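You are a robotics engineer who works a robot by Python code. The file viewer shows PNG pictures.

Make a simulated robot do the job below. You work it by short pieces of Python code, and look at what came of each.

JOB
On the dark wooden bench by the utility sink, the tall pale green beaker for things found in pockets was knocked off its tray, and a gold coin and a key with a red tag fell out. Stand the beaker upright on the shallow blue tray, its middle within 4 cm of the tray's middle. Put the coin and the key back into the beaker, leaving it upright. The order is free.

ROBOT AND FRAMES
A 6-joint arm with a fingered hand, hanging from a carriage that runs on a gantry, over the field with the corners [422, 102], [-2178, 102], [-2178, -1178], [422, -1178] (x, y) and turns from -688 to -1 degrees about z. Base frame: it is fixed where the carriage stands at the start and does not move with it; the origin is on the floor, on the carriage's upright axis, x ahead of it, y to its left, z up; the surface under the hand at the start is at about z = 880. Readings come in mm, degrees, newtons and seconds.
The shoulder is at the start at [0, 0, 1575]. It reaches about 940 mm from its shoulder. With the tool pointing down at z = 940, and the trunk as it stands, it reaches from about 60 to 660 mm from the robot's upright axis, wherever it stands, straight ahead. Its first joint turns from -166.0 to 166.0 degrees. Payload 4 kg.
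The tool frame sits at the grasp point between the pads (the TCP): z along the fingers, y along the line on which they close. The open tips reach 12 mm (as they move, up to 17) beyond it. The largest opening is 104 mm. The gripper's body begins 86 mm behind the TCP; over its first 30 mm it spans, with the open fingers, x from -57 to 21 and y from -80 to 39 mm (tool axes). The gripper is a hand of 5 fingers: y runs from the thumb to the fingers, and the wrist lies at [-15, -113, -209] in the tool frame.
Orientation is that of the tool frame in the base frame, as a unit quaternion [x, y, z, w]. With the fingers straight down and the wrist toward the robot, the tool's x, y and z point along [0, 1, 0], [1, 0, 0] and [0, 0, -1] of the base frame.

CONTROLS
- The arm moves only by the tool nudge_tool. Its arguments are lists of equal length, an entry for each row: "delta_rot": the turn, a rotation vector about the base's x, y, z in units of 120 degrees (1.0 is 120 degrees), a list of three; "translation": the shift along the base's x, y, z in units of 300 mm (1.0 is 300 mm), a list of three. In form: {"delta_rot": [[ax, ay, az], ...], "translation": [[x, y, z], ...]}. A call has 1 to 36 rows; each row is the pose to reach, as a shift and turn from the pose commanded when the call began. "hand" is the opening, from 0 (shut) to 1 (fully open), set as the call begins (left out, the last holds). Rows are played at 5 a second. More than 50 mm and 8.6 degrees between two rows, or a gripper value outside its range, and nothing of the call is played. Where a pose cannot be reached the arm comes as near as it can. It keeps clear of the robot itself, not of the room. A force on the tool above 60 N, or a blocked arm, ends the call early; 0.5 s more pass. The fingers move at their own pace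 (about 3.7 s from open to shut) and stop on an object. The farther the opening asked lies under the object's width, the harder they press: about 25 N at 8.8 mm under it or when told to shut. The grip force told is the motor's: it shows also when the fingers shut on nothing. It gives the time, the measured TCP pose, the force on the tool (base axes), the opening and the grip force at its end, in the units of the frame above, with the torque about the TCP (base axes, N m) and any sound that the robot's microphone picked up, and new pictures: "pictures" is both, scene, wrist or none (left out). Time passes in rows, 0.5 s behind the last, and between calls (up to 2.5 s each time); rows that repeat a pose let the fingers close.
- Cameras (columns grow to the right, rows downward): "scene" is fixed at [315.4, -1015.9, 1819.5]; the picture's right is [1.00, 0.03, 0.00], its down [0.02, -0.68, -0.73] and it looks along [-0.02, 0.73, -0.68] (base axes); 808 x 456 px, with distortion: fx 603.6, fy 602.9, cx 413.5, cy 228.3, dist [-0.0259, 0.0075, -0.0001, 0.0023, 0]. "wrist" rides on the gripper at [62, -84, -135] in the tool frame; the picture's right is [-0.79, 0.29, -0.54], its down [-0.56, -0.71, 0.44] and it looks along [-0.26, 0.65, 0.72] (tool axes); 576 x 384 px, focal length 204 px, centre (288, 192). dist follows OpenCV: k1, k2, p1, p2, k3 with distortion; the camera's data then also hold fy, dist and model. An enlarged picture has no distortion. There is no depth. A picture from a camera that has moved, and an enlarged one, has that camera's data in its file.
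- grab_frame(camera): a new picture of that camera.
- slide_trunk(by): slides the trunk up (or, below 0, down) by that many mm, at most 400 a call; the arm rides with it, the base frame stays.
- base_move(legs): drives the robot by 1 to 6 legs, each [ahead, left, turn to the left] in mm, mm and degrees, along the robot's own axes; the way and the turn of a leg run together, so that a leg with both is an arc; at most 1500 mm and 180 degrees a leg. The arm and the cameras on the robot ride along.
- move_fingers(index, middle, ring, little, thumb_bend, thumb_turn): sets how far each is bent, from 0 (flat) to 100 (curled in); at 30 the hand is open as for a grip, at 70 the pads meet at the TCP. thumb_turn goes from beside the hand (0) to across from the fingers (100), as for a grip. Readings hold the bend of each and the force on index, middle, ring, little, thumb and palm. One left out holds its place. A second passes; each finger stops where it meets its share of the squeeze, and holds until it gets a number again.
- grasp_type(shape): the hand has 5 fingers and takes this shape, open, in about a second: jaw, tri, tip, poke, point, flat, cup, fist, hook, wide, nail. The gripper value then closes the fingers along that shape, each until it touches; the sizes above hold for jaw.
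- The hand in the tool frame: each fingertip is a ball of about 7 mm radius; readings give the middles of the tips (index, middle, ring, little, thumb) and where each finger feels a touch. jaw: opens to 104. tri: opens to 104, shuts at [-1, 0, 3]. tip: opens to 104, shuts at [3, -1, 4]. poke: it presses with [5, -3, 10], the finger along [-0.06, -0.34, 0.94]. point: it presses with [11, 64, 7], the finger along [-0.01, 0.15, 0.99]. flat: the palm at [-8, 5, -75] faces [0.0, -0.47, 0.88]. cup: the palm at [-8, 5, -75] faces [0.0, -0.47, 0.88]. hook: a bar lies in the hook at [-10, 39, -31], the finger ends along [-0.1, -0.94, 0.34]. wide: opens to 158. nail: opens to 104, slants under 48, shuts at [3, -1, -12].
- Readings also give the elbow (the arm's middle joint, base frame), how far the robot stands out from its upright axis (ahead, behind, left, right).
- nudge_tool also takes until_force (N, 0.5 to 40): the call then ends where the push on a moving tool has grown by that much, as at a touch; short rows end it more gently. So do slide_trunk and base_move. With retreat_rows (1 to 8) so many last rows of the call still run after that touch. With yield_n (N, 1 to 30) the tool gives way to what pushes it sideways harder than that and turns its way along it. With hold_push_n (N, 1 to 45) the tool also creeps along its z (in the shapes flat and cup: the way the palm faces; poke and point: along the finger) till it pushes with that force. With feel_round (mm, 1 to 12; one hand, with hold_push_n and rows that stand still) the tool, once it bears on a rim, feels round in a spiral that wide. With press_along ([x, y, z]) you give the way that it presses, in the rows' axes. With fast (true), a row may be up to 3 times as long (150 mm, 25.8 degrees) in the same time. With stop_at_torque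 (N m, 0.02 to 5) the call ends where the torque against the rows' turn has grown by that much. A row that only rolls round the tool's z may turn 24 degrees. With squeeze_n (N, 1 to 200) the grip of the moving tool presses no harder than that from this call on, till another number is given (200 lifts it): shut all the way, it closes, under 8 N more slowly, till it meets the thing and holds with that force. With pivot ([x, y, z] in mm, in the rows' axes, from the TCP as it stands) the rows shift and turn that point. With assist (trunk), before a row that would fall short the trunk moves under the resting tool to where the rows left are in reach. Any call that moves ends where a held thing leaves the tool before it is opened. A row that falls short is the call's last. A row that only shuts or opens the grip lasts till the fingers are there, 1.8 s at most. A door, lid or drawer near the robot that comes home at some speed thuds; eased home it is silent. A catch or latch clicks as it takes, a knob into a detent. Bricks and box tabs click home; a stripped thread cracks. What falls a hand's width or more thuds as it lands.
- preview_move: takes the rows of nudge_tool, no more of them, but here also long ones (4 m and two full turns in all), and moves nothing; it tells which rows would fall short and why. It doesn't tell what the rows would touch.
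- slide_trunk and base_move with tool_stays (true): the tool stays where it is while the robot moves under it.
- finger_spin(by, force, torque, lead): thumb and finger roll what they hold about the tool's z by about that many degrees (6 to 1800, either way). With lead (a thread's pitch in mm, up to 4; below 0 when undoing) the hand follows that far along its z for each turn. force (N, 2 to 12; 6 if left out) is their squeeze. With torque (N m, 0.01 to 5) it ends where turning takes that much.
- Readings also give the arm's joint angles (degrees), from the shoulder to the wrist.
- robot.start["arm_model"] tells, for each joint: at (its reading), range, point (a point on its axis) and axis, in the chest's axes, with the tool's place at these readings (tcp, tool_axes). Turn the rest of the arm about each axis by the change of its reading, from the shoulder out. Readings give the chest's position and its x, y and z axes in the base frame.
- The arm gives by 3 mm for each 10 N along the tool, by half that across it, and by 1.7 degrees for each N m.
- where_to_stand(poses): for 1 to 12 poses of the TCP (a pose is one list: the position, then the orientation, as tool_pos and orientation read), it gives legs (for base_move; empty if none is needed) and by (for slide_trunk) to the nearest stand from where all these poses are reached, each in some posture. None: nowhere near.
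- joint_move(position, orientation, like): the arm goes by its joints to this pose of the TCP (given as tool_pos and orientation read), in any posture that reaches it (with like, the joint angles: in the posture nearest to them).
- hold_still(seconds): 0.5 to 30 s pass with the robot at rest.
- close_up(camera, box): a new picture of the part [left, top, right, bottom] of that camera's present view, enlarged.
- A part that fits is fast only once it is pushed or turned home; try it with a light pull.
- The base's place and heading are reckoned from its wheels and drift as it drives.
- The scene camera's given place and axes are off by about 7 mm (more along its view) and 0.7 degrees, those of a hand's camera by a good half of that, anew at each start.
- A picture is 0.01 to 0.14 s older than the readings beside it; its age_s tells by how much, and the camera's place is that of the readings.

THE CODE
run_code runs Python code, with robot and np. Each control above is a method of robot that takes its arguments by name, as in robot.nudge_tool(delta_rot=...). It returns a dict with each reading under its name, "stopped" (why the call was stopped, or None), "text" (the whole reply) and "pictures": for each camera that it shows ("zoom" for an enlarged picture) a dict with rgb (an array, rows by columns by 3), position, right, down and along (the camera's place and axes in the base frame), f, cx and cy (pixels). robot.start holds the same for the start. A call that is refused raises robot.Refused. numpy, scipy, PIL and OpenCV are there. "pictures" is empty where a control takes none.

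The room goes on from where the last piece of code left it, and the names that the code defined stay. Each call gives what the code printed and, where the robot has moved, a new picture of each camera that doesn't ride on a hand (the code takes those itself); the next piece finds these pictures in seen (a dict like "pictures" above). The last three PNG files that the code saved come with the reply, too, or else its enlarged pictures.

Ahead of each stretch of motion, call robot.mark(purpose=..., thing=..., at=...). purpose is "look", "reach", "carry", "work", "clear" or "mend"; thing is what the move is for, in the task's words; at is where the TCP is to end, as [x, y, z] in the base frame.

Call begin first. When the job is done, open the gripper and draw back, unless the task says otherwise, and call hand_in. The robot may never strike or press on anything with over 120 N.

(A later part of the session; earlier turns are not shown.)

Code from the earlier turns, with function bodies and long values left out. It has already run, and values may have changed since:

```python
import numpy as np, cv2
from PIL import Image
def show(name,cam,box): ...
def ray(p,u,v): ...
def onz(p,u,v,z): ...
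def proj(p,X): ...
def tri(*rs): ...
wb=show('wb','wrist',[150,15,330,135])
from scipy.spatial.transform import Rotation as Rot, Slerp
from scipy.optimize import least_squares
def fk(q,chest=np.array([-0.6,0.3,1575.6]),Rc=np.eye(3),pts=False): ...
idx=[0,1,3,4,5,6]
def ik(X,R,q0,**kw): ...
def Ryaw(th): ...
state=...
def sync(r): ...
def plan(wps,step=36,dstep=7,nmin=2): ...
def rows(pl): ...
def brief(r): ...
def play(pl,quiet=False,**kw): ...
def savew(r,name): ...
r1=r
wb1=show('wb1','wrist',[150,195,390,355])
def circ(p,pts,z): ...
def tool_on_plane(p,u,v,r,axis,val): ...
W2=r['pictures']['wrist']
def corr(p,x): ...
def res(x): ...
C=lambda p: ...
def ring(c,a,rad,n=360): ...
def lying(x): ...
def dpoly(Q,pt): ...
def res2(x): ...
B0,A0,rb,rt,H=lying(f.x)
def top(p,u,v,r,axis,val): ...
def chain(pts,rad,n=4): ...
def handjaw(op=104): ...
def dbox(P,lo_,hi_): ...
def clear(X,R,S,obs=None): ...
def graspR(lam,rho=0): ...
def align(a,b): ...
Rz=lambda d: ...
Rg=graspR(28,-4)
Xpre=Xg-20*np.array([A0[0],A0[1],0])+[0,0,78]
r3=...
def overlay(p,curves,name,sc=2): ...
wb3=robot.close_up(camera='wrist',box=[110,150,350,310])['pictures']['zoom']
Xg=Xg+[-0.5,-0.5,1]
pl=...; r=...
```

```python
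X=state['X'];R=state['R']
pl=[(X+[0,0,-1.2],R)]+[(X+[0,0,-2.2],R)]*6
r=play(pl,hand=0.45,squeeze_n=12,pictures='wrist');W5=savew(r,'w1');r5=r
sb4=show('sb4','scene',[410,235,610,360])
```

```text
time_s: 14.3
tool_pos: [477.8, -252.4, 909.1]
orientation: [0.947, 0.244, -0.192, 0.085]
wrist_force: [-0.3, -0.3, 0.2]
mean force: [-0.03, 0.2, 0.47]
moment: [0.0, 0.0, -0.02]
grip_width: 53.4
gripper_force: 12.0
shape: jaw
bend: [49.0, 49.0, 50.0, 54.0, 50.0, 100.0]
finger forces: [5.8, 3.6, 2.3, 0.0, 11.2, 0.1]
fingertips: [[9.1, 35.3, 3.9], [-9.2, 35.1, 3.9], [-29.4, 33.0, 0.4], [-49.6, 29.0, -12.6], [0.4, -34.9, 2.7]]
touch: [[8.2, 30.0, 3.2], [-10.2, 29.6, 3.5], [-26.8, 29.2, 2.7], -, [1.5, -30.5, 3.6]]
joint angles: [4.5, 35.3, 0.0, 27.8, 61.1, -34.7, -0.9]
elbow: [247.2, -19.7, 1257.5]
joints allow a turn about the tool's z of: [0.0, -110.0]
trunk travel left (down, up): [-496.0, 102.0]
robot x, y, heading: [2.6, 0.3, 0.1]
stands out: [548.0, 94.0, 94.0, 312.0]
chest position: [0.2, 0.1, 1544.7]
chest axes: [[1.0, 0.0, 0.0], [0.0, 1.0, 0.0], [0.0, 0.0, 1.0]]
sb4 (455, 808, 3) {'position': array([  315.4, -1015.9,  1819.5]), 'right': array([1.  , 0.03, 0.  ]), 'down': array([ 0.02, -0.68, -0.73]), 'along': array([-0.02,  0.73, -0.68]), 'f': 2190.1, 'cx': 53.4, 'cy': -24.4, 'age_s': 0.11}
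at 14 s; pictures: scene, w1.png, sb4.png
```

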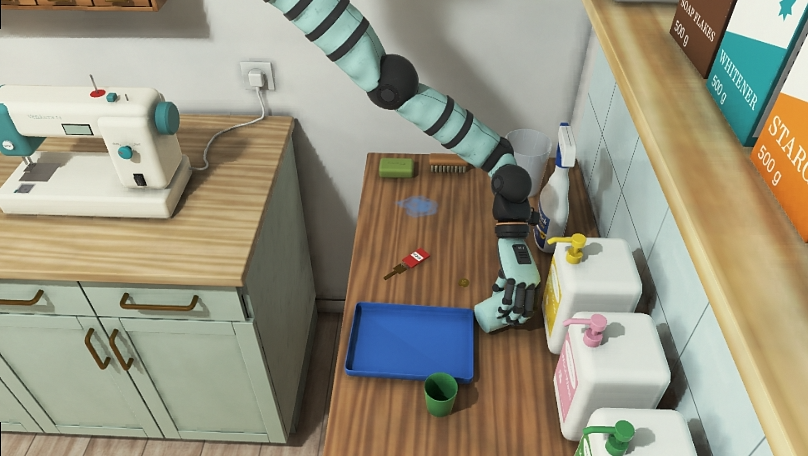

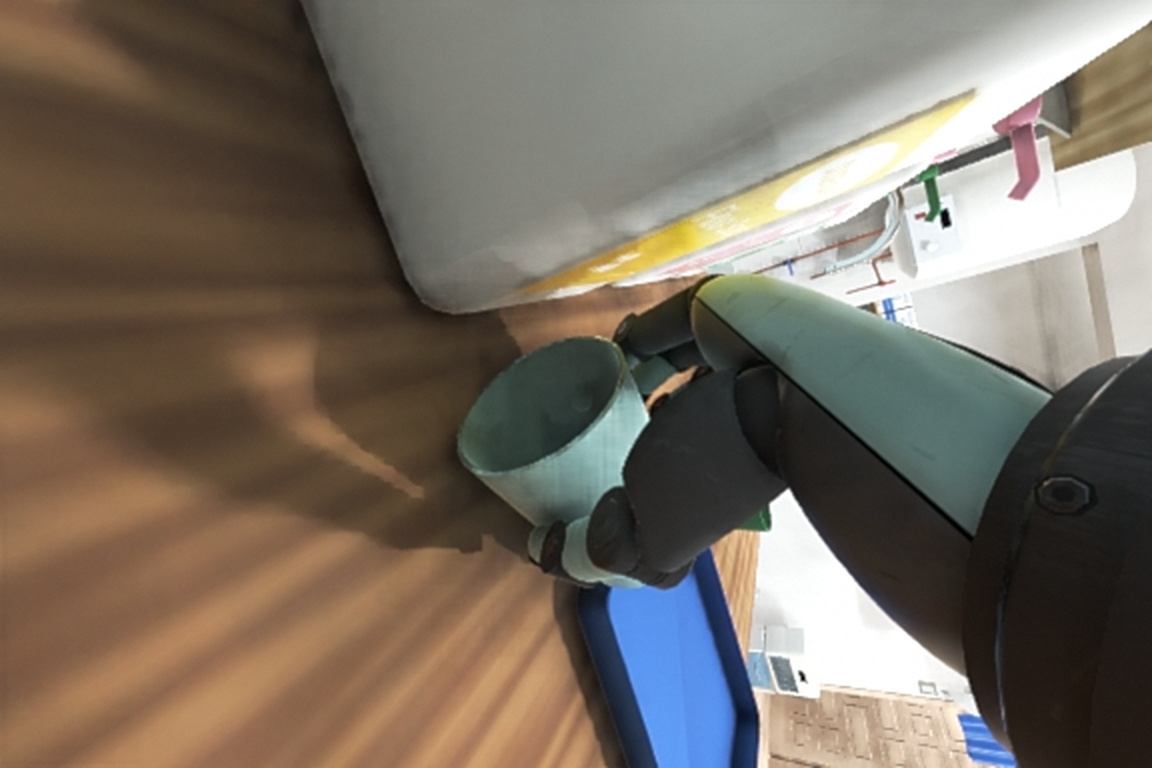

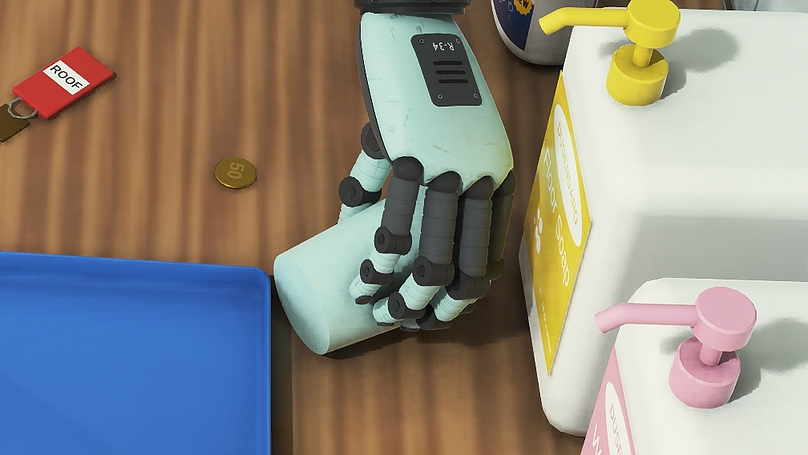

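```python
def smin(q,**kw):
    X0,R0=fk(q,**kw);J=[]
    for i in idx:
        d=np.array(q,float);d[i]+=.01;X1,R1=fk(d,**kw)
        J.append(np.r_[X1-X0,200*Rot.from_matrix(R1@R0.T).as_rotvec()]/.01)
    J=np.array(J);return round(float(np.linalg.svd(J)[1][-1]*np.sign(np.linalg.det(J))),2)
CH=np.array(r5['chest position'])
def pose(r): return np.array(r['tool_pos']),Rot.from_quat(r['orientation']).as_matrix()
X5,R5=pose(r5)
aT=R5.T@A0;bT=R5.T@(B0+[1,-2,0]-X5);print(aT,bT)
def beakerS(bT,aT):
    return np.array([np.r_[p,0] for s_ in np.linspace(0,H,5) for p in ring(bT+aT*s_,aT,rb+(rt-rb)*s_/H,16)])
for az in [-70,-60,-45,-30,-15,-5]:
    Rp=Rz(az)@align(A0,np.array([0,0,1.]))@R5
    for zz in [884,915]:
        Xp=np.array([301,-324,zz])-Rp@bT
        q,e=ik(Xp,Rp,[37,-15,0,84,20,-5,80],chest=CH);print(az,zz,q.round(0),round(e,1),smin(q,chest=CH))
print(smin(r5['joint angles'],chest=CH))
for az in [-45,-30]:
    Rp=Rz(az)@align(A0,np.array([0,0,1.]))@R5;Xp=np.array([301,-324,915])-Rp@bT
    sl=Slerp([0,1],Rot.from_matrix([state['R'],Rp]))
    pl=plan([(state['X']+[-4,-2,32],None),([425,-275,985],sl(.25).as_matrix()),([325,-315,990],sl(.9).as_matrix()),(Xp,Rp)],step=20,dstep=6)
    q=r5['joint angles'];print(az,len(pl))
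    for X,R in pl:
        q,e=ik(X,R,q,chest=CH);print(X.round(0),q.round(0),round(e,1),smin(q,chest=CH),clear(X,R,np.r_[handjaw(58),beakerS(bT,aT)],['can','nozzle','tray','green']))
```

```text
[ 0.88 -0.   -0.47] [-47.64   1.05  22.53]
-70 884 [  9.  -3.   0.  69.  68. -15.  96.] 0.0 -1.2
-70 915 [  9.  -5.   0.  78.  70. -17.  89.] 0.0 -1.34
-60 884 [ 16.  -9.   0.  77.  53. -10.  91.] 0.0 -1.16
-60 915 [ 16. -11.   0.  86.  54. -13.  86.] 0.0 -1.21
-45 884 [ 37. -15.   0.  84.  20.  -2.  80.] 0.0 -0.87
-45 915 [ 37. -18.   0.  92.  20.  -8.  78.] 0.0 -0.87
-30 884 [ 65. -14.   0.  83. -20.  -3.  65.] 0.0 -0.95
-30 915 [ 65. -16.   0.  91. -20.  -8.  67.] 0.0 -0.96
-15 884 [ 82.  -6.   0.  75. -48.  -8.  55.] 0.0 -1.22
-15 915 [ 82.  -8.   0.  83. -49. -13.  60.] 0.0 -1.31
-5 884 [ 87.   1.   0.  65. -61. -12.  50.] 0.0 -1.16
-5 915 [ 87.  -1.   0.  75. -63. -15.  57.] 0.0 -1.33
-0.53
-45 19
[ 477. -251.  918.] [  4.  33.   0.  34.  63. -36.  -5.] 0.0 -0.68 {'can': 16, 'nozzle': 79, 'green': 138, 'tray': 5}
[ 475. -253.  936.] [  4.  31.   0.  41.  67. -39. -11.] 0.0 -0.87 {'can': 18, 'nozzle': 66, 'green': 135, 'tray': 12}
[ 469. -255.  951.] [  5.  27.   0.  52.  70. -41. -14.] 0.0 -1.15 {'can': 28, 'nozzle': 59, 'green': 131, 'tray': 20}
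[ 457. -261.  966.] [  6.  22.   0.  64.  72. -43. -16.] 0.0 -1.43 {'can': 41, 'nozzle': 52, 'green': 122, 'tray': 29}
[ 442. -268.  978.] [  7.  18.   0.  74.  73. -44. -15.] 0.0 -1.58 {'can': 56, 'nozzle': 57, 'green': 114, 'tray': 37}
[ 428. -274.  984.] [  9.  13.   0.  81.  71. -45. -12.] 0.0 -1.48 {'can': 70, 'nozzle': 70, 'green': 108, 'tray': 40}
[ 417. -278.  986.] [ 10.   9.   0.  86.  67. -45.  -5.] 0.0 -1.37 {'can': 81, 'nozzle': 87, 'green': 104, 'tray': 38}
[ 407. -282.  987.] [ 12.   6.   0.  90.  63. -44.   2.] 0.0 -1.28 {'can': 91, 'nozzle': 102, 'green': 101, 'tray': 36}
[ 398. -286.  987.] [ 14.   2.   0.  93.  59. -43.   9.] 0.0 -1.21 {'can': 101, 'nozzle': 115, 'green': 98, 'tray': 35}
[ 389. -290.  988.] [ 16.  -1.   0.  96.  54. -42.  18.] 0.0 -1.16 {'can': 110, 'nozzle': 124, 'green': 94, 'tray': 33}
[ 380. -293.  989.] [ 18.  -4.   0.  98.  49. -39.  26.] 0.0 -1.13 {'can': 120, 'nozzle': 135, 'green': 91, 'tray': 32}
[ 371. -297.  989.] [ 20.  -7.   0.  99.  44. -37.  34.] 0.0 -1.11 {'can': 130, 'nozzle': 140, 'green': 88, 'tray': 32}
[ 363. -300.  989.] [ 22.  -9.   0. 100.  40. -34.  41.] 0.0 -1.08 {'can': 140, 'nozzle': 145, 'green': 84, 'tray': 31}
[ 353. -304.  990.] [ 24. -12.   0. 100.  36. -30.  49.] 0.0 -1.06 {'can': 152, 'nozzle': 151, 'green': 81, 'tray': 31}
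[ 344. -307.  990.] [ 27. -14.   0. 100.  32. -26.  56.] 0.0 -1.03 {'can': 164, 'nozzle': 159, 'green': 79, 'tray': 32}
[ 333. -312.  990.] [ 29. -15.   0.  99.  29. -22.  62.] 0.0 -0.99 {'can': 177, 'nozzle': 168, 'green': 77, 'tray': 33}
[ 322. -316.  989.] [ 32. -17.   0.  98.  25. -18.  69.] 0.0 -0.95 {'can': 192, 'nozzle': 180, 'green': 74, 'tray': 34}
[ 310. -321.  976.] [ 36. -17.   0.  95.  22. -11.  75.] 0.0 -0.9 {'can': 207, 'nozzle': 198, 'green': 69, 'tray': 23}
[ 304. -324.  968.] [ 37. -18.   0.  92.  20.  -8.  78.] 0.0 -0.87 {'can': 216, 'nozzle': 209, 'green': 67, 'tray': 15}
-30 18
[ 477. -251.  918.] [  4.  33.   0.  34.  64. -36.  -5.] 0.0 -0.68 {'can': 16, 'nozzle': 79, 'green': 138, 'tray': 5}
[ 475. -253.  936.] [  4.  31.   0.  41.  68. -39. -11.] 0.0 -0.87 {'can': 18, 'nozzle': 66, 'green': 135, 'tray': 12}
[ 468. -256.  952.] [  5.  26.   0.  54.  70. -42. -15.] 0.0 -1.2 {'can': 28, 'nozzle': 58, 'green': 130, 'tray': 21}
[ 455. -262.  968.] [  7.  21.   0.  67.  71. -44. -17.] 0.0 -1.51 {'can': 43, 'nozzle': 52, 'green': 120, 'tray': 30}
[ 439. -269.  980.] [  9.  16.   0.  78.  70. -46. -16.] 0.0 -1.5 {'can': 59, 'nozzle': 59, 'green': 111, 'tray': 38}
[ 425. -275.  985.] [ 11.  11.   0.  85.  66. -48. -12.] 0.0 -1.31 {'can': 73, 'nozzle': 74, 'green': 105, 'tray': 40}
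[ 414. -280.  986.] [ 14.   7.   0.  91.  60. -49.  -4.] 0.0 -1.17 {'can': 85, 'nozzle': 91, 'green': 101, 'tray': 37}
[ 403. -284.  987.] [ 17.   2.   0.  95.  52. -48.   4.] 0.0 -1.07 {'can': 95, 'nozzle': 107, 'green': 96, 'tray': 35}
[ 393. -288.  988.] [ 21.  -2.   0.  98.  44. -47.  14.] 0.0 -1.0 {'can': 105, 'nozzle': 124, 'green': 92, 'tray': 34}
[ 384. -292.  988.] [ 25.  -5.   0. 101.  35. -45.  23.] 0.0 -0.96 {'can': 116, 'nozzle': 132, 'green': 87, 'tray': 32}
[ 374. -296.  989.] [ 29.  -8.   0. 102.  26. -42.  32.] 0.0 -0.95 {'can': 127, 'nozzle': 137, 'green': 83, 'tray': 32}
[ 365. -299.  989.] [ 34. -11.   0. 103.  17. -38.  40.] 0.0 -0.95 {'can': 138, 'nozzle': 143, 'green': 78, 'tray': 31}
[ 355. -303.  990.] [ 39. -13.   0. 103.  10. -34.  48.] 0.0 -0.95 {'can': 150, 'nozzle': 150, 'green': 74, 'tray': 31}
[ 345. -307.  990.] [ 45. -15.   0. 102.   2. -29.  54.] 0.0 -0.95 {'can': 163, 'nozzle': 158, 'green': 70, 'tray': 32}
[ 334. -311.  990.] [ 51. -16.   0. 101.  -4. -24.  59.] 0.0 -0.95 {'can': 177, 'nozzle': 167, 'green': 68, 'tray': 33}
[ 322. -316.  989.] [ 57. -17.   0.  99. -11. -18.  64.] 0.0 -0.95 {'can': 191, 'nozzle': 179, 'green': 68, 'tray': 34}
[ 311. -321.  977.] [ 62. -17.   0.  94. -17. -12.  66.] 0.0 -0.96 {'can': 206, 'nozzle': 197, 'green': 63, 'tray': 23}
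[ 304. -323.  968.] [ 65. -16.   0.  91. -20.  -8.  67.] 0.0 -0.96 {'can': 215, 'nozzle': 209, 'green': 62, 'tray': 15}
at 14 s; pictures: none, as the robot has not moved
```

```python
az=-35
Rp=Rz(az)@align(A0,np.array([0,0,1.]))@R5;Xp=np.array([301,-324,912])-Rp@bT
sl=Slerp([0,1],Rot.from_matrix([state['R'],Rp]))
pl=plan([(state['X']+[-1,-1,34],None),([425,-275,985],sl(.25).as_matrix()),([325,-315,990],sl(.88).as_matrix()),(Xp,Rp)],step=20,dstep=6)
robot.mark(purpose='carry',thing='tall pale green beaker onto the blue tray',at=(Xp-[0,0,29]).tolist())
r=play(pl,pictures='wrist');r6=r;W6=savew(r,'w1')
sb6=show('sb6','scene',[330,265,500,380])
wb6=show('wb6','wrist',[200,150,380,310])
```

```text
time_s: 18.5
tool_pos: [304.1, -324.3, 966.3]
orientation: [0.854, -0.064, 0.514, 0.038]
wrist_force: [0.6, 0.1, -0.7]
moment: [0.0, 0.02, -0.02]
grip_width: 53.5
gripper_force: 11.7
shape: jaw
bend: [49.0, 49.0, 50.0, 54.0, 52.0, 100.0]
finger forces: [5.8, 3.6, 1.7, 0.1, 11.1, 0.1]
fingertips: [[9.4, 34.6, 3.7], [-9.2, 35.1, 3.9], [-29.4, 32.6, -0.5], [-49.6, 29.0, -12.6], [0.4, -34.9, 2.7]]
touch: [[9.0, 29.9, 3.0], [-10.4, 29.1, 3.0], [-26.8, 28.7, 2.7], -, [-0.5, -30.2, 2.5]]
joint angles: [57.2, -17.3, 0.0, 91.4, -7.6, -6.2, 70.0]
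elbow: [-40.4, 63.6, 1175.4]
joints allow a turn about the tool's z of: [70.0, -60.0]
trunk travel left (down, up): [-496.0, 102.0]
robot x, y, heading: [2.6, 0.3, 0.1]
stands out: [324.0, 114.0, 141.0, 386.0]
chest position: [0.2, 0.1, 1544.7]
chest axes: [[1.0, 0.0, 0.0], [0.0, 1.0, 0.0], [0.0, 0.0, 1.0]]
sb6 (455, 808, 3) {'position': array([  315.4, -1015.9,  1819.5]), 'right': array([1.  , 0.03, 0.  ]), 'down': array([ 0.02, -0.68, -0.73]), 'along': array([-0.02,  0.73, -0.68]), 'f': 2378.6, 'cx': 398.6, 'cy': -144.9, 'age_s': 0.051}
wb6 (384, 576, 3) {'position': array([ 226.3, -227.1, 1082.6]), 'right': array([-0.88, -0.16, -0.44]), 'down': array([ 0.23,  0.68, -0.7 ]), 'along': array([ 0.41, -0.72, -0.56]), 'f': 489.6, 'cx': 283.2, 'cy': 100.8, 'age_s': 0.022}
at 19 s; pictures: scene, w1.png, sb6.png, wb6.png
```

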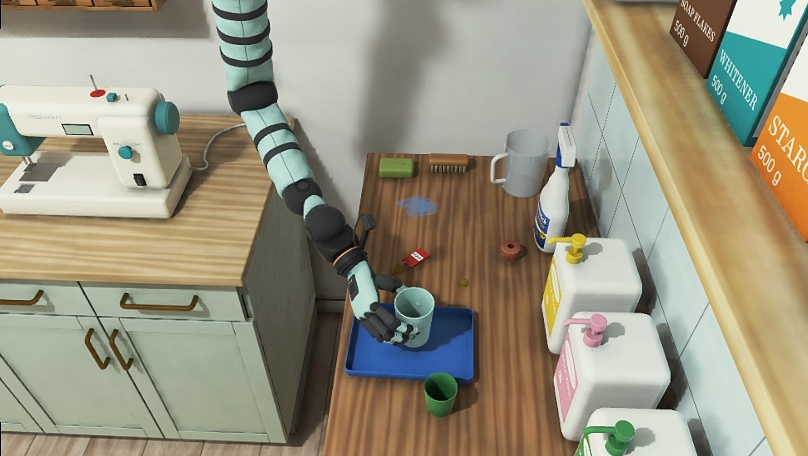

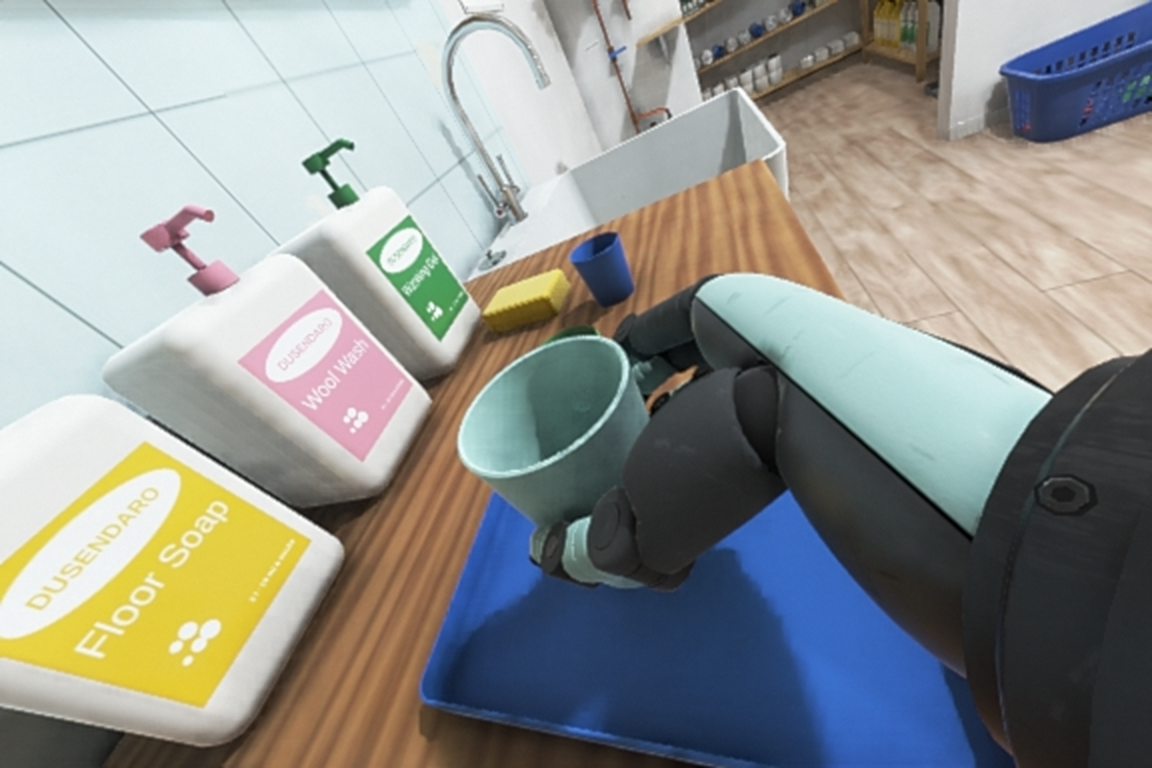

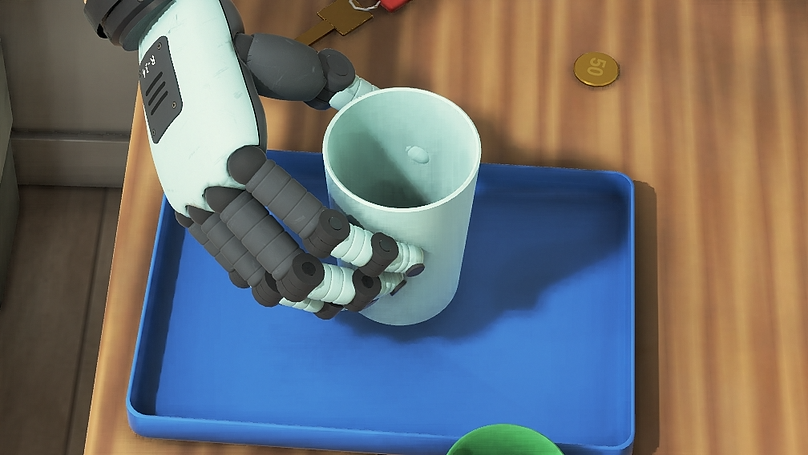

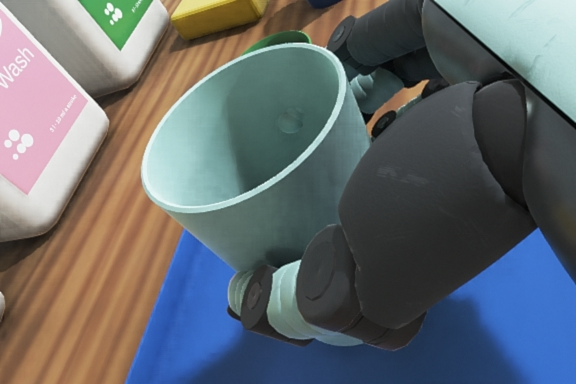

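```python
rimW=[(141,176),(150,140),(180,100),(225,64),(265,48),(300,43),(330,52),(346,80),(338,118),(308,158),(265,190),(215,210),(180,212),(152,199)]
rimS6=[(322,148),(335,117),(365,95),(402,88),(440,95),(470,117),(481,150),(470,183),(440,204),(400,212),(360,203),(333,180)]
baseS6=[(365,317),(400,325),(430,319),(450,302)]
def upr(x):
    a=np.array([x[3],x[4],1.]);a/=np.linalg.norm(a);return x[:3]-a*H,a
def res3(x):
    b,a=upr(x);off=np.array([x[5],x[6],0])
    Qw=proj(wb6,ring(b+a*H,a,34.6));Qs=proj(C(sb6),ring(b+a*H+off,a,34.6));Qb=proj(C(sb6),ring(b+off,a,rb))
    return [dpoly(Qw,np.array(t)) for t in rimW]+[dpoly(Qs,np.array(t)) for t in rimS6]+[dpoly(Qb,np.array(t)) for t in baseS6]+[x[5]/2,x[6]/2]
f=least_squares(res3,[301,-324,1006,0.01,0.01,0.1,0.1],x_scale=[1,1,1,.02,.02,1,1]);print(f.x,np.degrees(f.x[3:5]),f.fun)
b6,a6=upr(f.x);print(b6,a6)
X6,R6=pose(r6);aT=R6.T@a6;bT=R6.T@(b6-X6);print(aT,bT)
print('tips over base',(np.array(r6['fingertips'])-bT)@aT)
print('tray corner',onz(W6,420/2,700/2,899),onz(C(sb6),634,173,899))
```

```text
[ 300.03 -327.58 1001.7    -0.     -0.02    4.49    2.19] [-0.28 -1.24] [0.32 0.25 0.58 1.1  0.24 0.24 0.64 0.75 0.52 0.7  0.2  0.05 0.29 0.77
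 1.38 0.19 0.35 0.41 1.35 1.85 0.83 1.31 0.07 0.37 0.96 0.44 1.   0.28
 0.25 0.66 2.25 1.09]
[ 300.49 -325.55  907.61] [-0.   -0.02  1.  ]
[ 0.88  0.02 -0.47] [-53.45   1.83  24.49]
tips over base [65.93 49.42 33.61 21.38 56.98]
tray corner [ 407.85 -252.16  899.  ] [ 418.1  -249.43  899.  ]
at 19 s; pictures: none, as the robot has not moved
```

```python
Rn=align(a6,np.array([0,0,1.]))@R6
Xn=np.array([299.5,-325.5,879])-Rn@bT
robot.mark(purpose='carry',thing='tall pale green beaker onto the blue tray',at=(Xn+[0,0,4]).tolist())
pl=plan([(Xn+[0,0,12],Rn)],step=6)+[(Xn+[0,0,z],Rn) for z in np.arange(9.5,-1,-2)]
r=play(pl,until_force=2.5,pictures='wrist');r7=r;W7=savew(r,'w1')
X7,R7=pose(r7);print('base',X7+R7@bT,R7@aT)
sb6=show('sb6','scene',[330,275,500,390])
```

```text
time_s: 20.9
tool_pos: [303.9, -324.0, 939.4]
orientation: [0.855, -0.057, 0.514, 0.048]
wrist_force: [-0.1, 0.0, 1.8]
moment: [-0.06, -0.03, 0.01]
grip_width: 53.5
gripper_force: 12.1
shape: jaw
bend: [49.0, 49.0, 50.0, 54.0, 52.0, 100.0]
finger forces: [5.7, 3.5, 1.4, 0.0, 11.0, 0.0]
fingertips: [[9.4, 34.6, 3.7], [-9.2, 35.1, 3.9], [-29.4, 32.6, -0.5], [-49.6, 29.0, -12.6], [0.4, -34.9, 2.7]]
touch: [[9.2, 30.6, 3.2], [-9.6, 27.7, 2.9], [-27.1, 28.4, 2.9], -, [1.4, -30.1, 3.0]]
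joint angles: [56.3, -15.5, 0.0, 84.3, -6.5, 0.1, 68.7]
elbow: [-35.4, 51.9, 1174.3]
joints allow a turn about the tool's z of: [80.0, -50.0]
trunk travel left (down, up): [-496.0, 102.0]
robot x, y, heading: [2.6, 0.3, 0.1]
stands out: [325.0, 111.0, 133.0, 386.0]
chest position: [0.2, 0.1, 1544.8]
chest axes: [[1.0, 0.0, 0.0], [0.0, 1.0, 0.0], [0.0, 0.0, 1.0]]
base [ 300.12 -326.68  880.77] [-0.  0.  1.]
sb6 (455, 808, 3) {'position': array([  315.4, -1015.9,  1819.5]), 'right': array([1.  , 0.03, 0.  ]), 'down': array([ 0.02, -0.68, -0.73]), 'along': array([-0.02,  0.73, -0.68]), 'f': 2376.8, 'cx': 398.6, 'cy': -184.3, 'age_s': 0.056}
at 21 s; pictures: scene, w1.png, sb6.png
```

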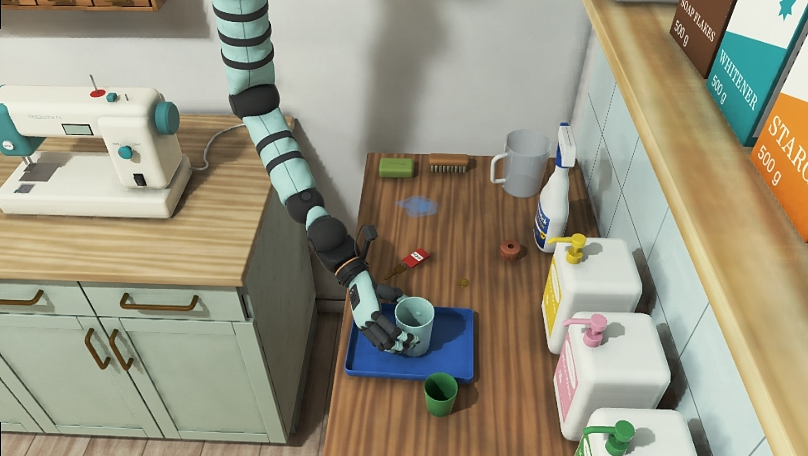

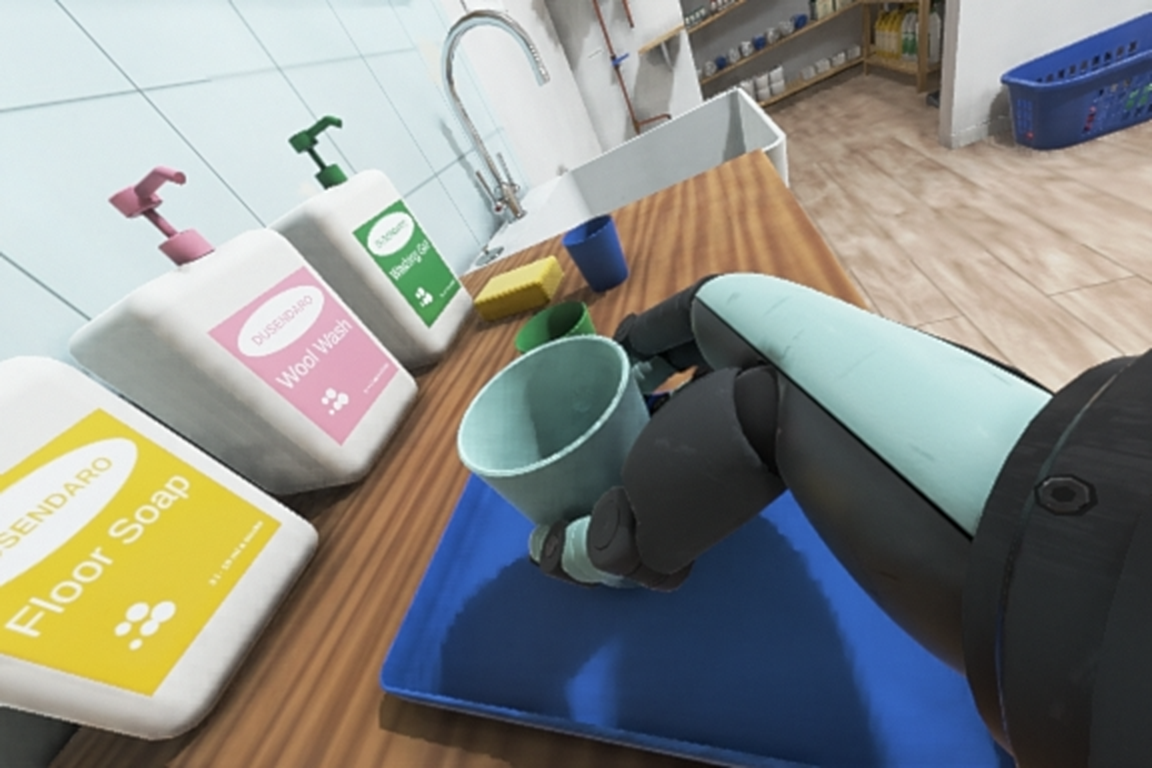

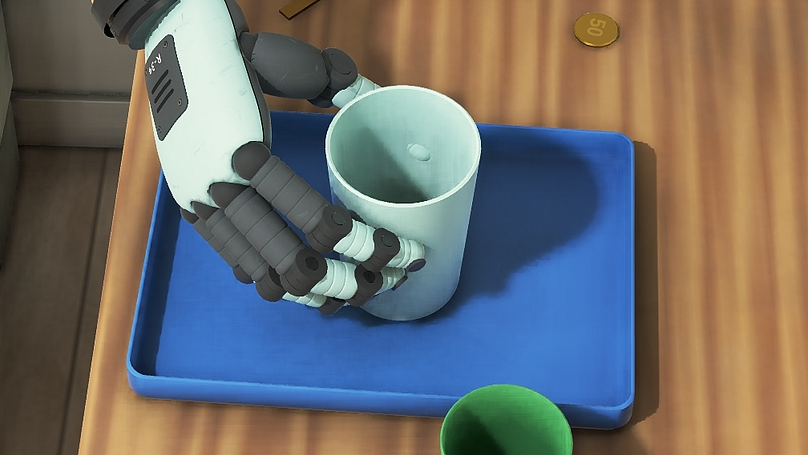

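```python
robot.mark(purpose='clear',thing='tall pale green beaker',at=[275,-315,1020])
X=state['X']+[0,0,1.0];R=state['R']
r=play([(X,R)]*7,hand=1.0,pictures='wrist');r8=r;W8=savew(r,'w1')
BC=np.array([301.,-326.])
def dbeaker(X,R,S,solid=True,ztop=979):
    P=X+S[:,:3]@R.T;rr=np.linalg.norm(P[:,:2]-BC,axis=1);Q=np.c_[rr,P[:,2]]
    A=np.array([27,883.]);B=np.array([33.7,ztop]);t=np.clip((Q-A)@(B-A)/((B-A)@(B-A)),0,1)
    d=np.linalg.norm(A+t[:,None]*(B-A)-Q,axis=1)-1
    if solid: d=np.where(rr<34,np.minimum(d,P[:,2]-ztop),d)
    return round(float((d-S[:,3]).min()),1)
Rc=Ryaw(-35);sl=Slerp([0,1],Rot.from_matrix([state['R'],Rc]))
plc=plan([([278,-320,985],sl(.03).as_matrix()),([280,-312,1035],sl(.25).as_matrix()),([340,-235,1030],sl(.7).as_matrix()),([401,-169,950],Rc)],step=28,dstep=7)
q=r['joint angles']
for X,R in plc:
    q,e=ik(X,R,q,chest=CH);print(X.round(0),q.round(0),round(e,1),dbeaker(X,R,handjaw(104)),clear(X,R,handjaw(104),['tray','can','table']))
sb8=show('sb8','scene',[330,275,500,390])
```

```text
time_s: 22.7
tool_pos: [303.9, -324.1, 939.3]
orientation: [0.855, -0.057, 0.514, 0.047]
wrist_force: [0.0, -0.4, -0.1]
mean force: [-0.05, -0.02, 0.35]
moment: [-0.01, -0.03, 0.0]
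grip_width: 96.2
gripper_force: 0.0
shape: jaw
bend: [31.0, 30.0, 30.0, 33.0, 34.0, 98.0]
finger forces: [0.1, 0.0, 0.0, 0.0, 0.1, 0.1]
fingertips: [[10.0, 58.1, 3.2], [-9.8, 58.5, 3.9], [-31.2, 59.0, 0.8], [-54.1, 51.3, -16.0], [-0.2, -59.4, 2.3]]
joint angles: [56.4, -15.5, 0.0, 84.4, -6.5, -0.1, 68.7]
elbow: [-35.4, 51.9, 1174.3]
joints allow a turn about the tool's z of: [80.0, -50.0]
trunk travel left (down, up): [-496.0, 102.0]
robot x, y, heading: [2.6, 0.3, 0.1]
stands out: [326.0, 111.0, 133.0, 396.0]
chest position: [0.2, 0.1, 1544.7]
chest axes: [[1.0, 0.0, 0.0], [0.0, 1.0, 0.0], [0.0, 0.0, 1.0]]
[ 294. -322.  951.] [ 60. -17.   0.  88. -10.  -3.  67.] 0.0 13.7 {'can': 239, 'table': 26, 'tray': 6}
[ 281. -321.  973.] [ 65. -20.   0.  94. -15.  -7.  66.] 0.0 14.4 {'can': 253, 'table': 49, 'tray': 29}
[ 278. -319.  995.] [ 68. -21.   0. 100. -20. -13.  63.] 0.0 19.3 {'can': 258, 'table': 74, 'tray': 54}
[ 279. -317. 1018.] [ 71. -21.   0. 106. -26. -21.  60.] 0.0 29.8 {'can': 257, 'table': 103, 'tray': 83}
[ 280. -313. 1034.] [ 73. -20.   0. 111. -31. -27.  57.] 0.0 40.3 {'can': 250, 'table': 124, 'tray': 104}
[ 282. -308. 1035.] [ 74. -19.   0. 112. -34. -32.  53.] 0.0 40.6 {'can': 241, 'table': 131, 'tray': 111}
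[ 289. -297. 1035.] [ 71. -18.   0. 114. -34. -36.  50.] 0.0 38.9 {'can': 228, 'table': 136, 'tray': 116}
[ 300. -283. 1034.] [ 67. -18.   0. 116. -32. -40.  46.] 0.0 40.9 {'can': 212, 'table': 134, 'tray': 115}
[ 313. -267. 1033.] [ 60. -18.   0. 117. -28. -45.  41.] 0.0 42.6 {'can': 195, 'table': 133, 'tray': 117}
[ 327. -250. 1032.] [ 53. -17.   0. 118. -22. -50.  35.] 0.0 42.1 {'can': 176, 'table': 133, 'tray': 121}
[ 340. -235. 1030.] [ 46. -15.   0. 118. -15. -55.  29.] 0.0 47.3 {'can': 159, 'table': 132, 'tray': 122}
[ 353. -220. 1023.] [ 38. -14.   0. 117.  -6. -58.  21.] 0.0 48.6 {'can': 143, 'table': 126, 'tray': 116}
[ 366. -206. 1007.] [ 31. -12.   0. 114.   4. -59.  13.] 0.0 51.1 {'can': 125, 'table': 112, 'tray': 100}
[ 380. -191.  985.] [ 24. -10.   0. 110.  12. -59.   5.] 0.0 63.7 {'can': 107, 'table': 92, 'tray': 77}
[ 393. -177.  963.] [ 19.  -7.   0. 104.  19. -59.  -1.] 0.0 84.2 {'can': 92, 'table': 72, 'tray': 57}
[ 401. -169.  950.] [ 16.  -6.   0. 101.  22. -58.  -3.] 0.0 96.1 {'can': 85, 'table': 59, 'tray': 48}
sb8 (455, 808, 3) {'position': array([  315.4, -1015.9,  1819.5]), 'right': array([1.  , 0.03, 0.  ]), 'down': array([ 0.02, -0.68, -0.73]), 'along': array([-0.02,  0.73, -0.68]), 'f': 2376.8, 'cx': 398.6, 'cy': -184.3, 'age_s': 0.057}
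at 23 s; pictures: scene, w1.png, sb8.png
```

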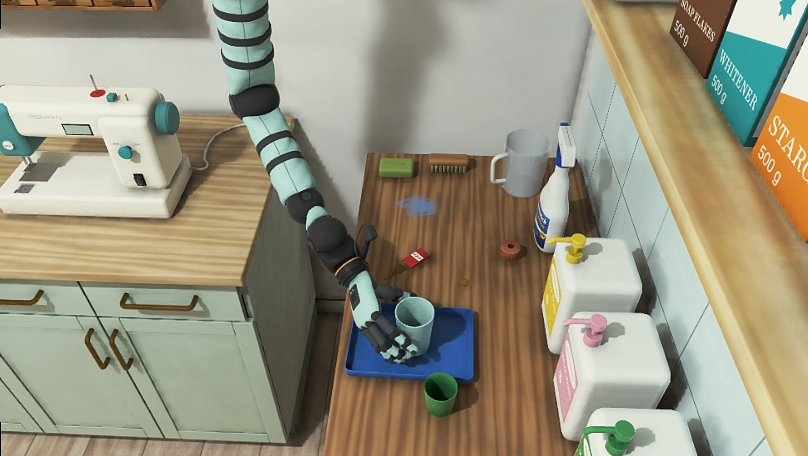

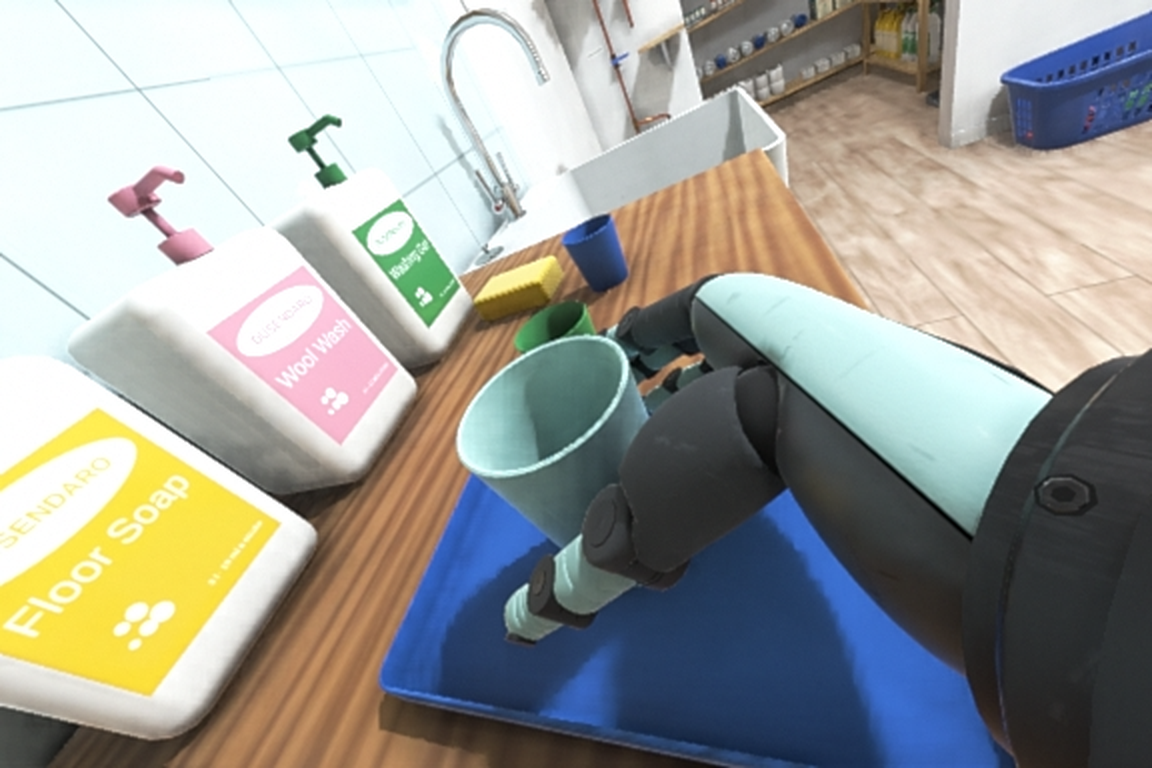

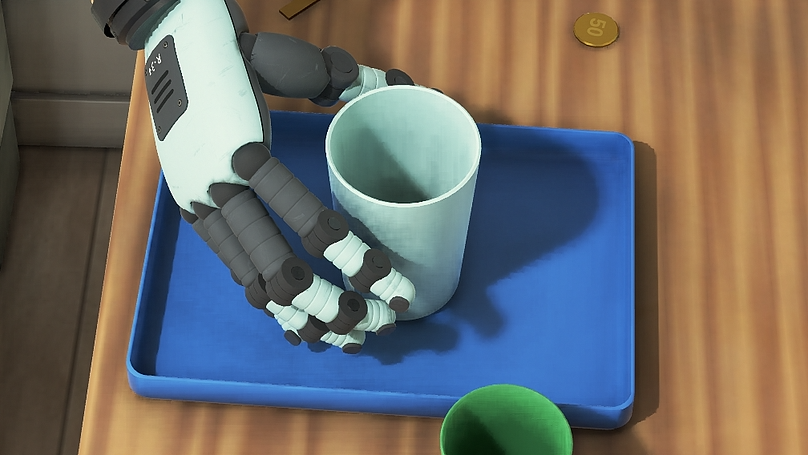

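```python
sl=Slerp([0,1],Rot.from_matrix([state['R'],Rc]))
robot.mark(purpose='clear',thing='tall pale green beaker',at=[320,-258,1025])
pl=plan([([280,-320,985],sl(.02).as_matrix()),([282,-312,1028],sl(.2).as_matrix()),([320,-258,1025],sl(.55).as_matrix())],step=20,dstep=6)
r=play(pl,quiet=True);brief(r)
if r['stopped'] is None:
    robot.mark(purpose='reach',thing='gold coin',at=[401,-169,885])
    r=robot.grasp_type(shape='nail');brief(r)
    pl=plan([([375,-195,985],sl(.88).as_matrix()),([401,-169,918],Rc)],step=15,dstep=5)
    r=play(pl,hand=0.33,pictures='wrist');r9=r;W9=savew(r,'w1')
    sb9=show('sb9','scene',[370,215,540,330])
    wb9=show('wb9','wrist',[200,170,350,300])
```

```text
{'stopped': None, 'time_s': 26.4, 'tool_pos': [318.9, -256.9, 1027.2], 'orientation': [0.937, 0.245, 0.249, 0.023], 'wrist_force': [0.2, -1.0, 0.4], 'grip_width': 96.2, 'gripper_force': 0.1, 'finger forces': [0.0, 0.0, 0.1, 0.0, 0.1, 0.0], 'fingertips': [[10.0, 58.1, 3.2], [-9.8, 58.5, 3.9], [-31.2, 59.0, 0.8], [-54.9, 52.5, -17.6], [0.3, -59.9, 1.6]], 'joint angles': [56.5, -18.4, 0.0, 116.4, -23.4, -44.2, 38.6]}
{'stopped': None, 'time_s': 27.3, 'tool_pos': [318.6, -256.9, 1027.0], 'orientation': [0.937, 0.243, 0.249, 0.023], 'wrist_force': [0.2, -0.4, 0.4], 'grip_width': 95.5, 'gripper_force': 0.1, 'finger forces': [0.1, 0.0, 0.1, 0.0, 0.0, 0.0], 'fingertips': [[10.9, 57.5, 2.5], [-10.3, -4.4, -43.2], [-26.2, -6.5, -53.4], [-41.2, -10.1, -55.7], [0.1, -59.6, 0.5]], 'joint angles': [56.6, -18.4, 0.0, 116.4, -23.4, -44.2, 38.7]}
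time_s: 30.4
tool_pos: [401.5, -170.2, 919.8]
orientation: [0.886, 0.463, 0.002, 0.0]
wrist_force: [-0.7, 0.2, -0.1]
moment: [0.0, 0.0, -0.01]
grip_width: 33.6
gripper_force: 0.0
shape: nail
bend: [69.0, 93.0, 95.0, 96.0, 50.0, 100.0]
finger forces: [0.0, 0.1, 0.0, 0.0, 0.0, 0.1]
fingertips: [[6.7, 23.0, -11.5], [-10.0, -3.7, -47.2], [-25.5, -6.5, -55.8], [-42.4, -9.6, -62.6], [0.7, -24.5, -13.1]]
joint angles: [17.3, -5.7, 0.0, 95.5, 17.3, -52.7, 0.4]
elbow: [1.3, -1.4, 1167.3]
joints allow a turn about the tool's z of: [50.0, -80.0]
trunk travel left (down, up): [-496.0, 102.0]
robot x, y, heading: [2.6, 0.3, 0.1]
stands out: [464.0, 94.0, 94.0, 234.0]
chest position: [0.2, 0.1, 1544.7]
chest axes: [[1.0, 0.0, 0.0], [0.0, 1.0, 0.0], [0.0, 0.0, 1.0]]
sb9 (455, 808, 3) {'position': array([  315.4, -1015.9,  1819.5]), 'right': array([1.  , 0.03, 0.  ]), 'down': array([ 0.02, -0.68, -0.73]), 'along': array([-0.02,  0.73, -0.68]), 'f': 2385.4, 'cx': 240.1, 'cy': 52.4, 'age_s': 0.06}
wb9 (384, 576, 3) {'position': array([ 367.3,  -70.7, 1056.1]), 'right': array([-0.22, -0.81,  0.54]), 'down': array([-0.9 , -0.05, -0.44]), 'along': array([ 0.39, -0.58, -0.72]), 'f': 602.6, 'cx': 326.4, 'cy': 65.0, 'age_s': 0.031}
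at 30 s; pictures: scene, w1.png, sb9.png, wb9.png
```

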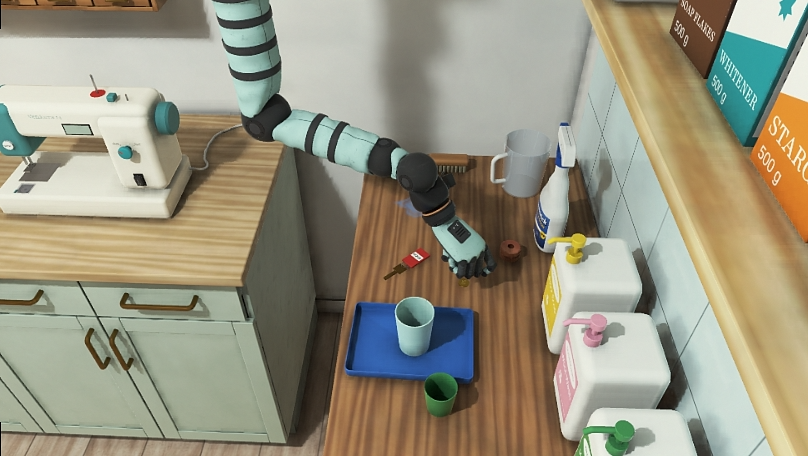

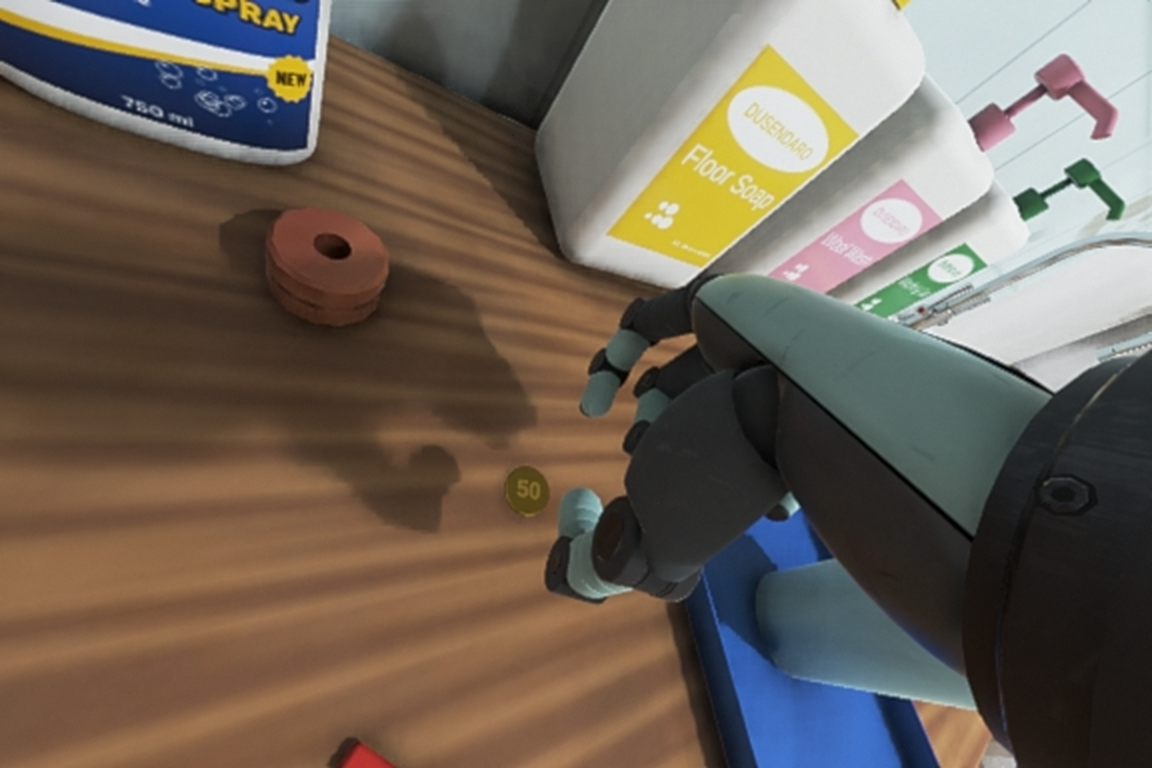

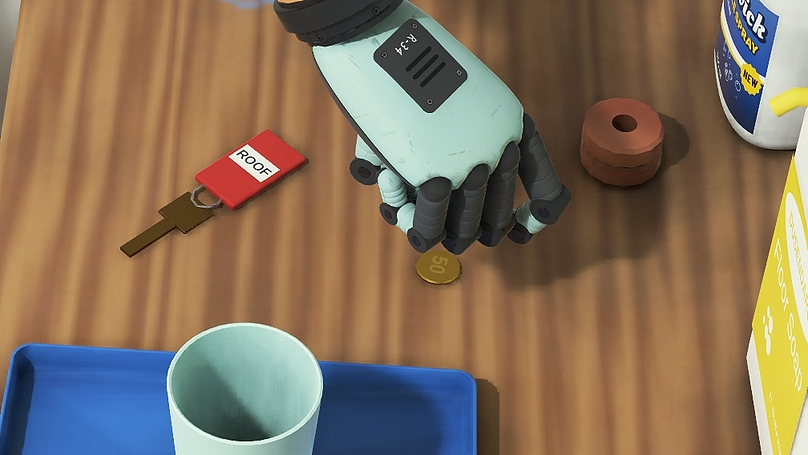

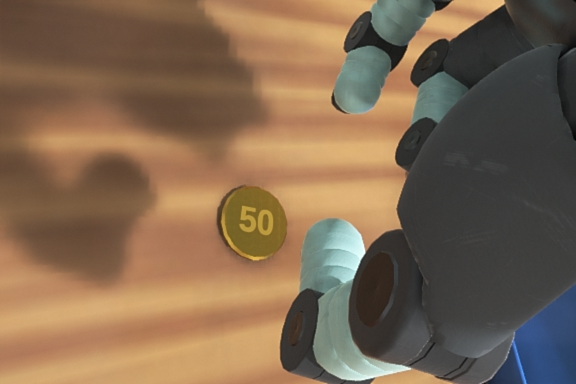

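```python
X9,R9=pose(r9);T=X9+np.array(r9['fingertips'])@R9.T
def ball(p,c,rad):
    a=c-p['position'];return ring(c,a/np.linalg.norm(a),rad,40)
print(onz(wb9,254,222.5,882.3),tri(ray(wb9,254,222.5),ray(wb1,211,329),ray(wb,159,346.5),ray(W2,525/2,678/2)))
print(circ(wb9,[(221,215),(246,185),(275,197),(287,228),(262,260),(232,247)],882.3))
print(T,proj(wb9,T))
overlay(wb9,[ball(wb9,T[0],7),ball(wb9,T[4],7.5),ring(np.array([402.3,-166.4,882.5]),np.array([0,0,1.]),11.7)],'ov')
Xa,Ra=pose(r1);Ta=Xa+np.array(r1['fingertips'])@Ra.T
overlay(wb1,[ball(wb1,Ta[4],7.5),ball(wb1,Ta[1],7)],'ov2')
```

```text
[ 401.73 -166.44  882.3 ] (array([ 402.08, -166.49,  882.81]), [0.5, 0.5, 0.5, 0.4])
(array([ 402.02, -166.82]), np.float64(11.9), np.float64(0.2))
[[ 424.17 -177.85  931.37]
 [ 392.59 -176.38  966.96]
 [ 381.41 -187.53  975.5 ]
 [ 369.19 -199.64  982.23]
 [ 381.74 -155.66  932.86]] [[352.98  98.04]
 [471.44 163.78]
 [549.93 198.39]
 [630.1  241.61]
 [324.57 257.34]]
at 30 s; pictures: ov.png, ov2.png
```

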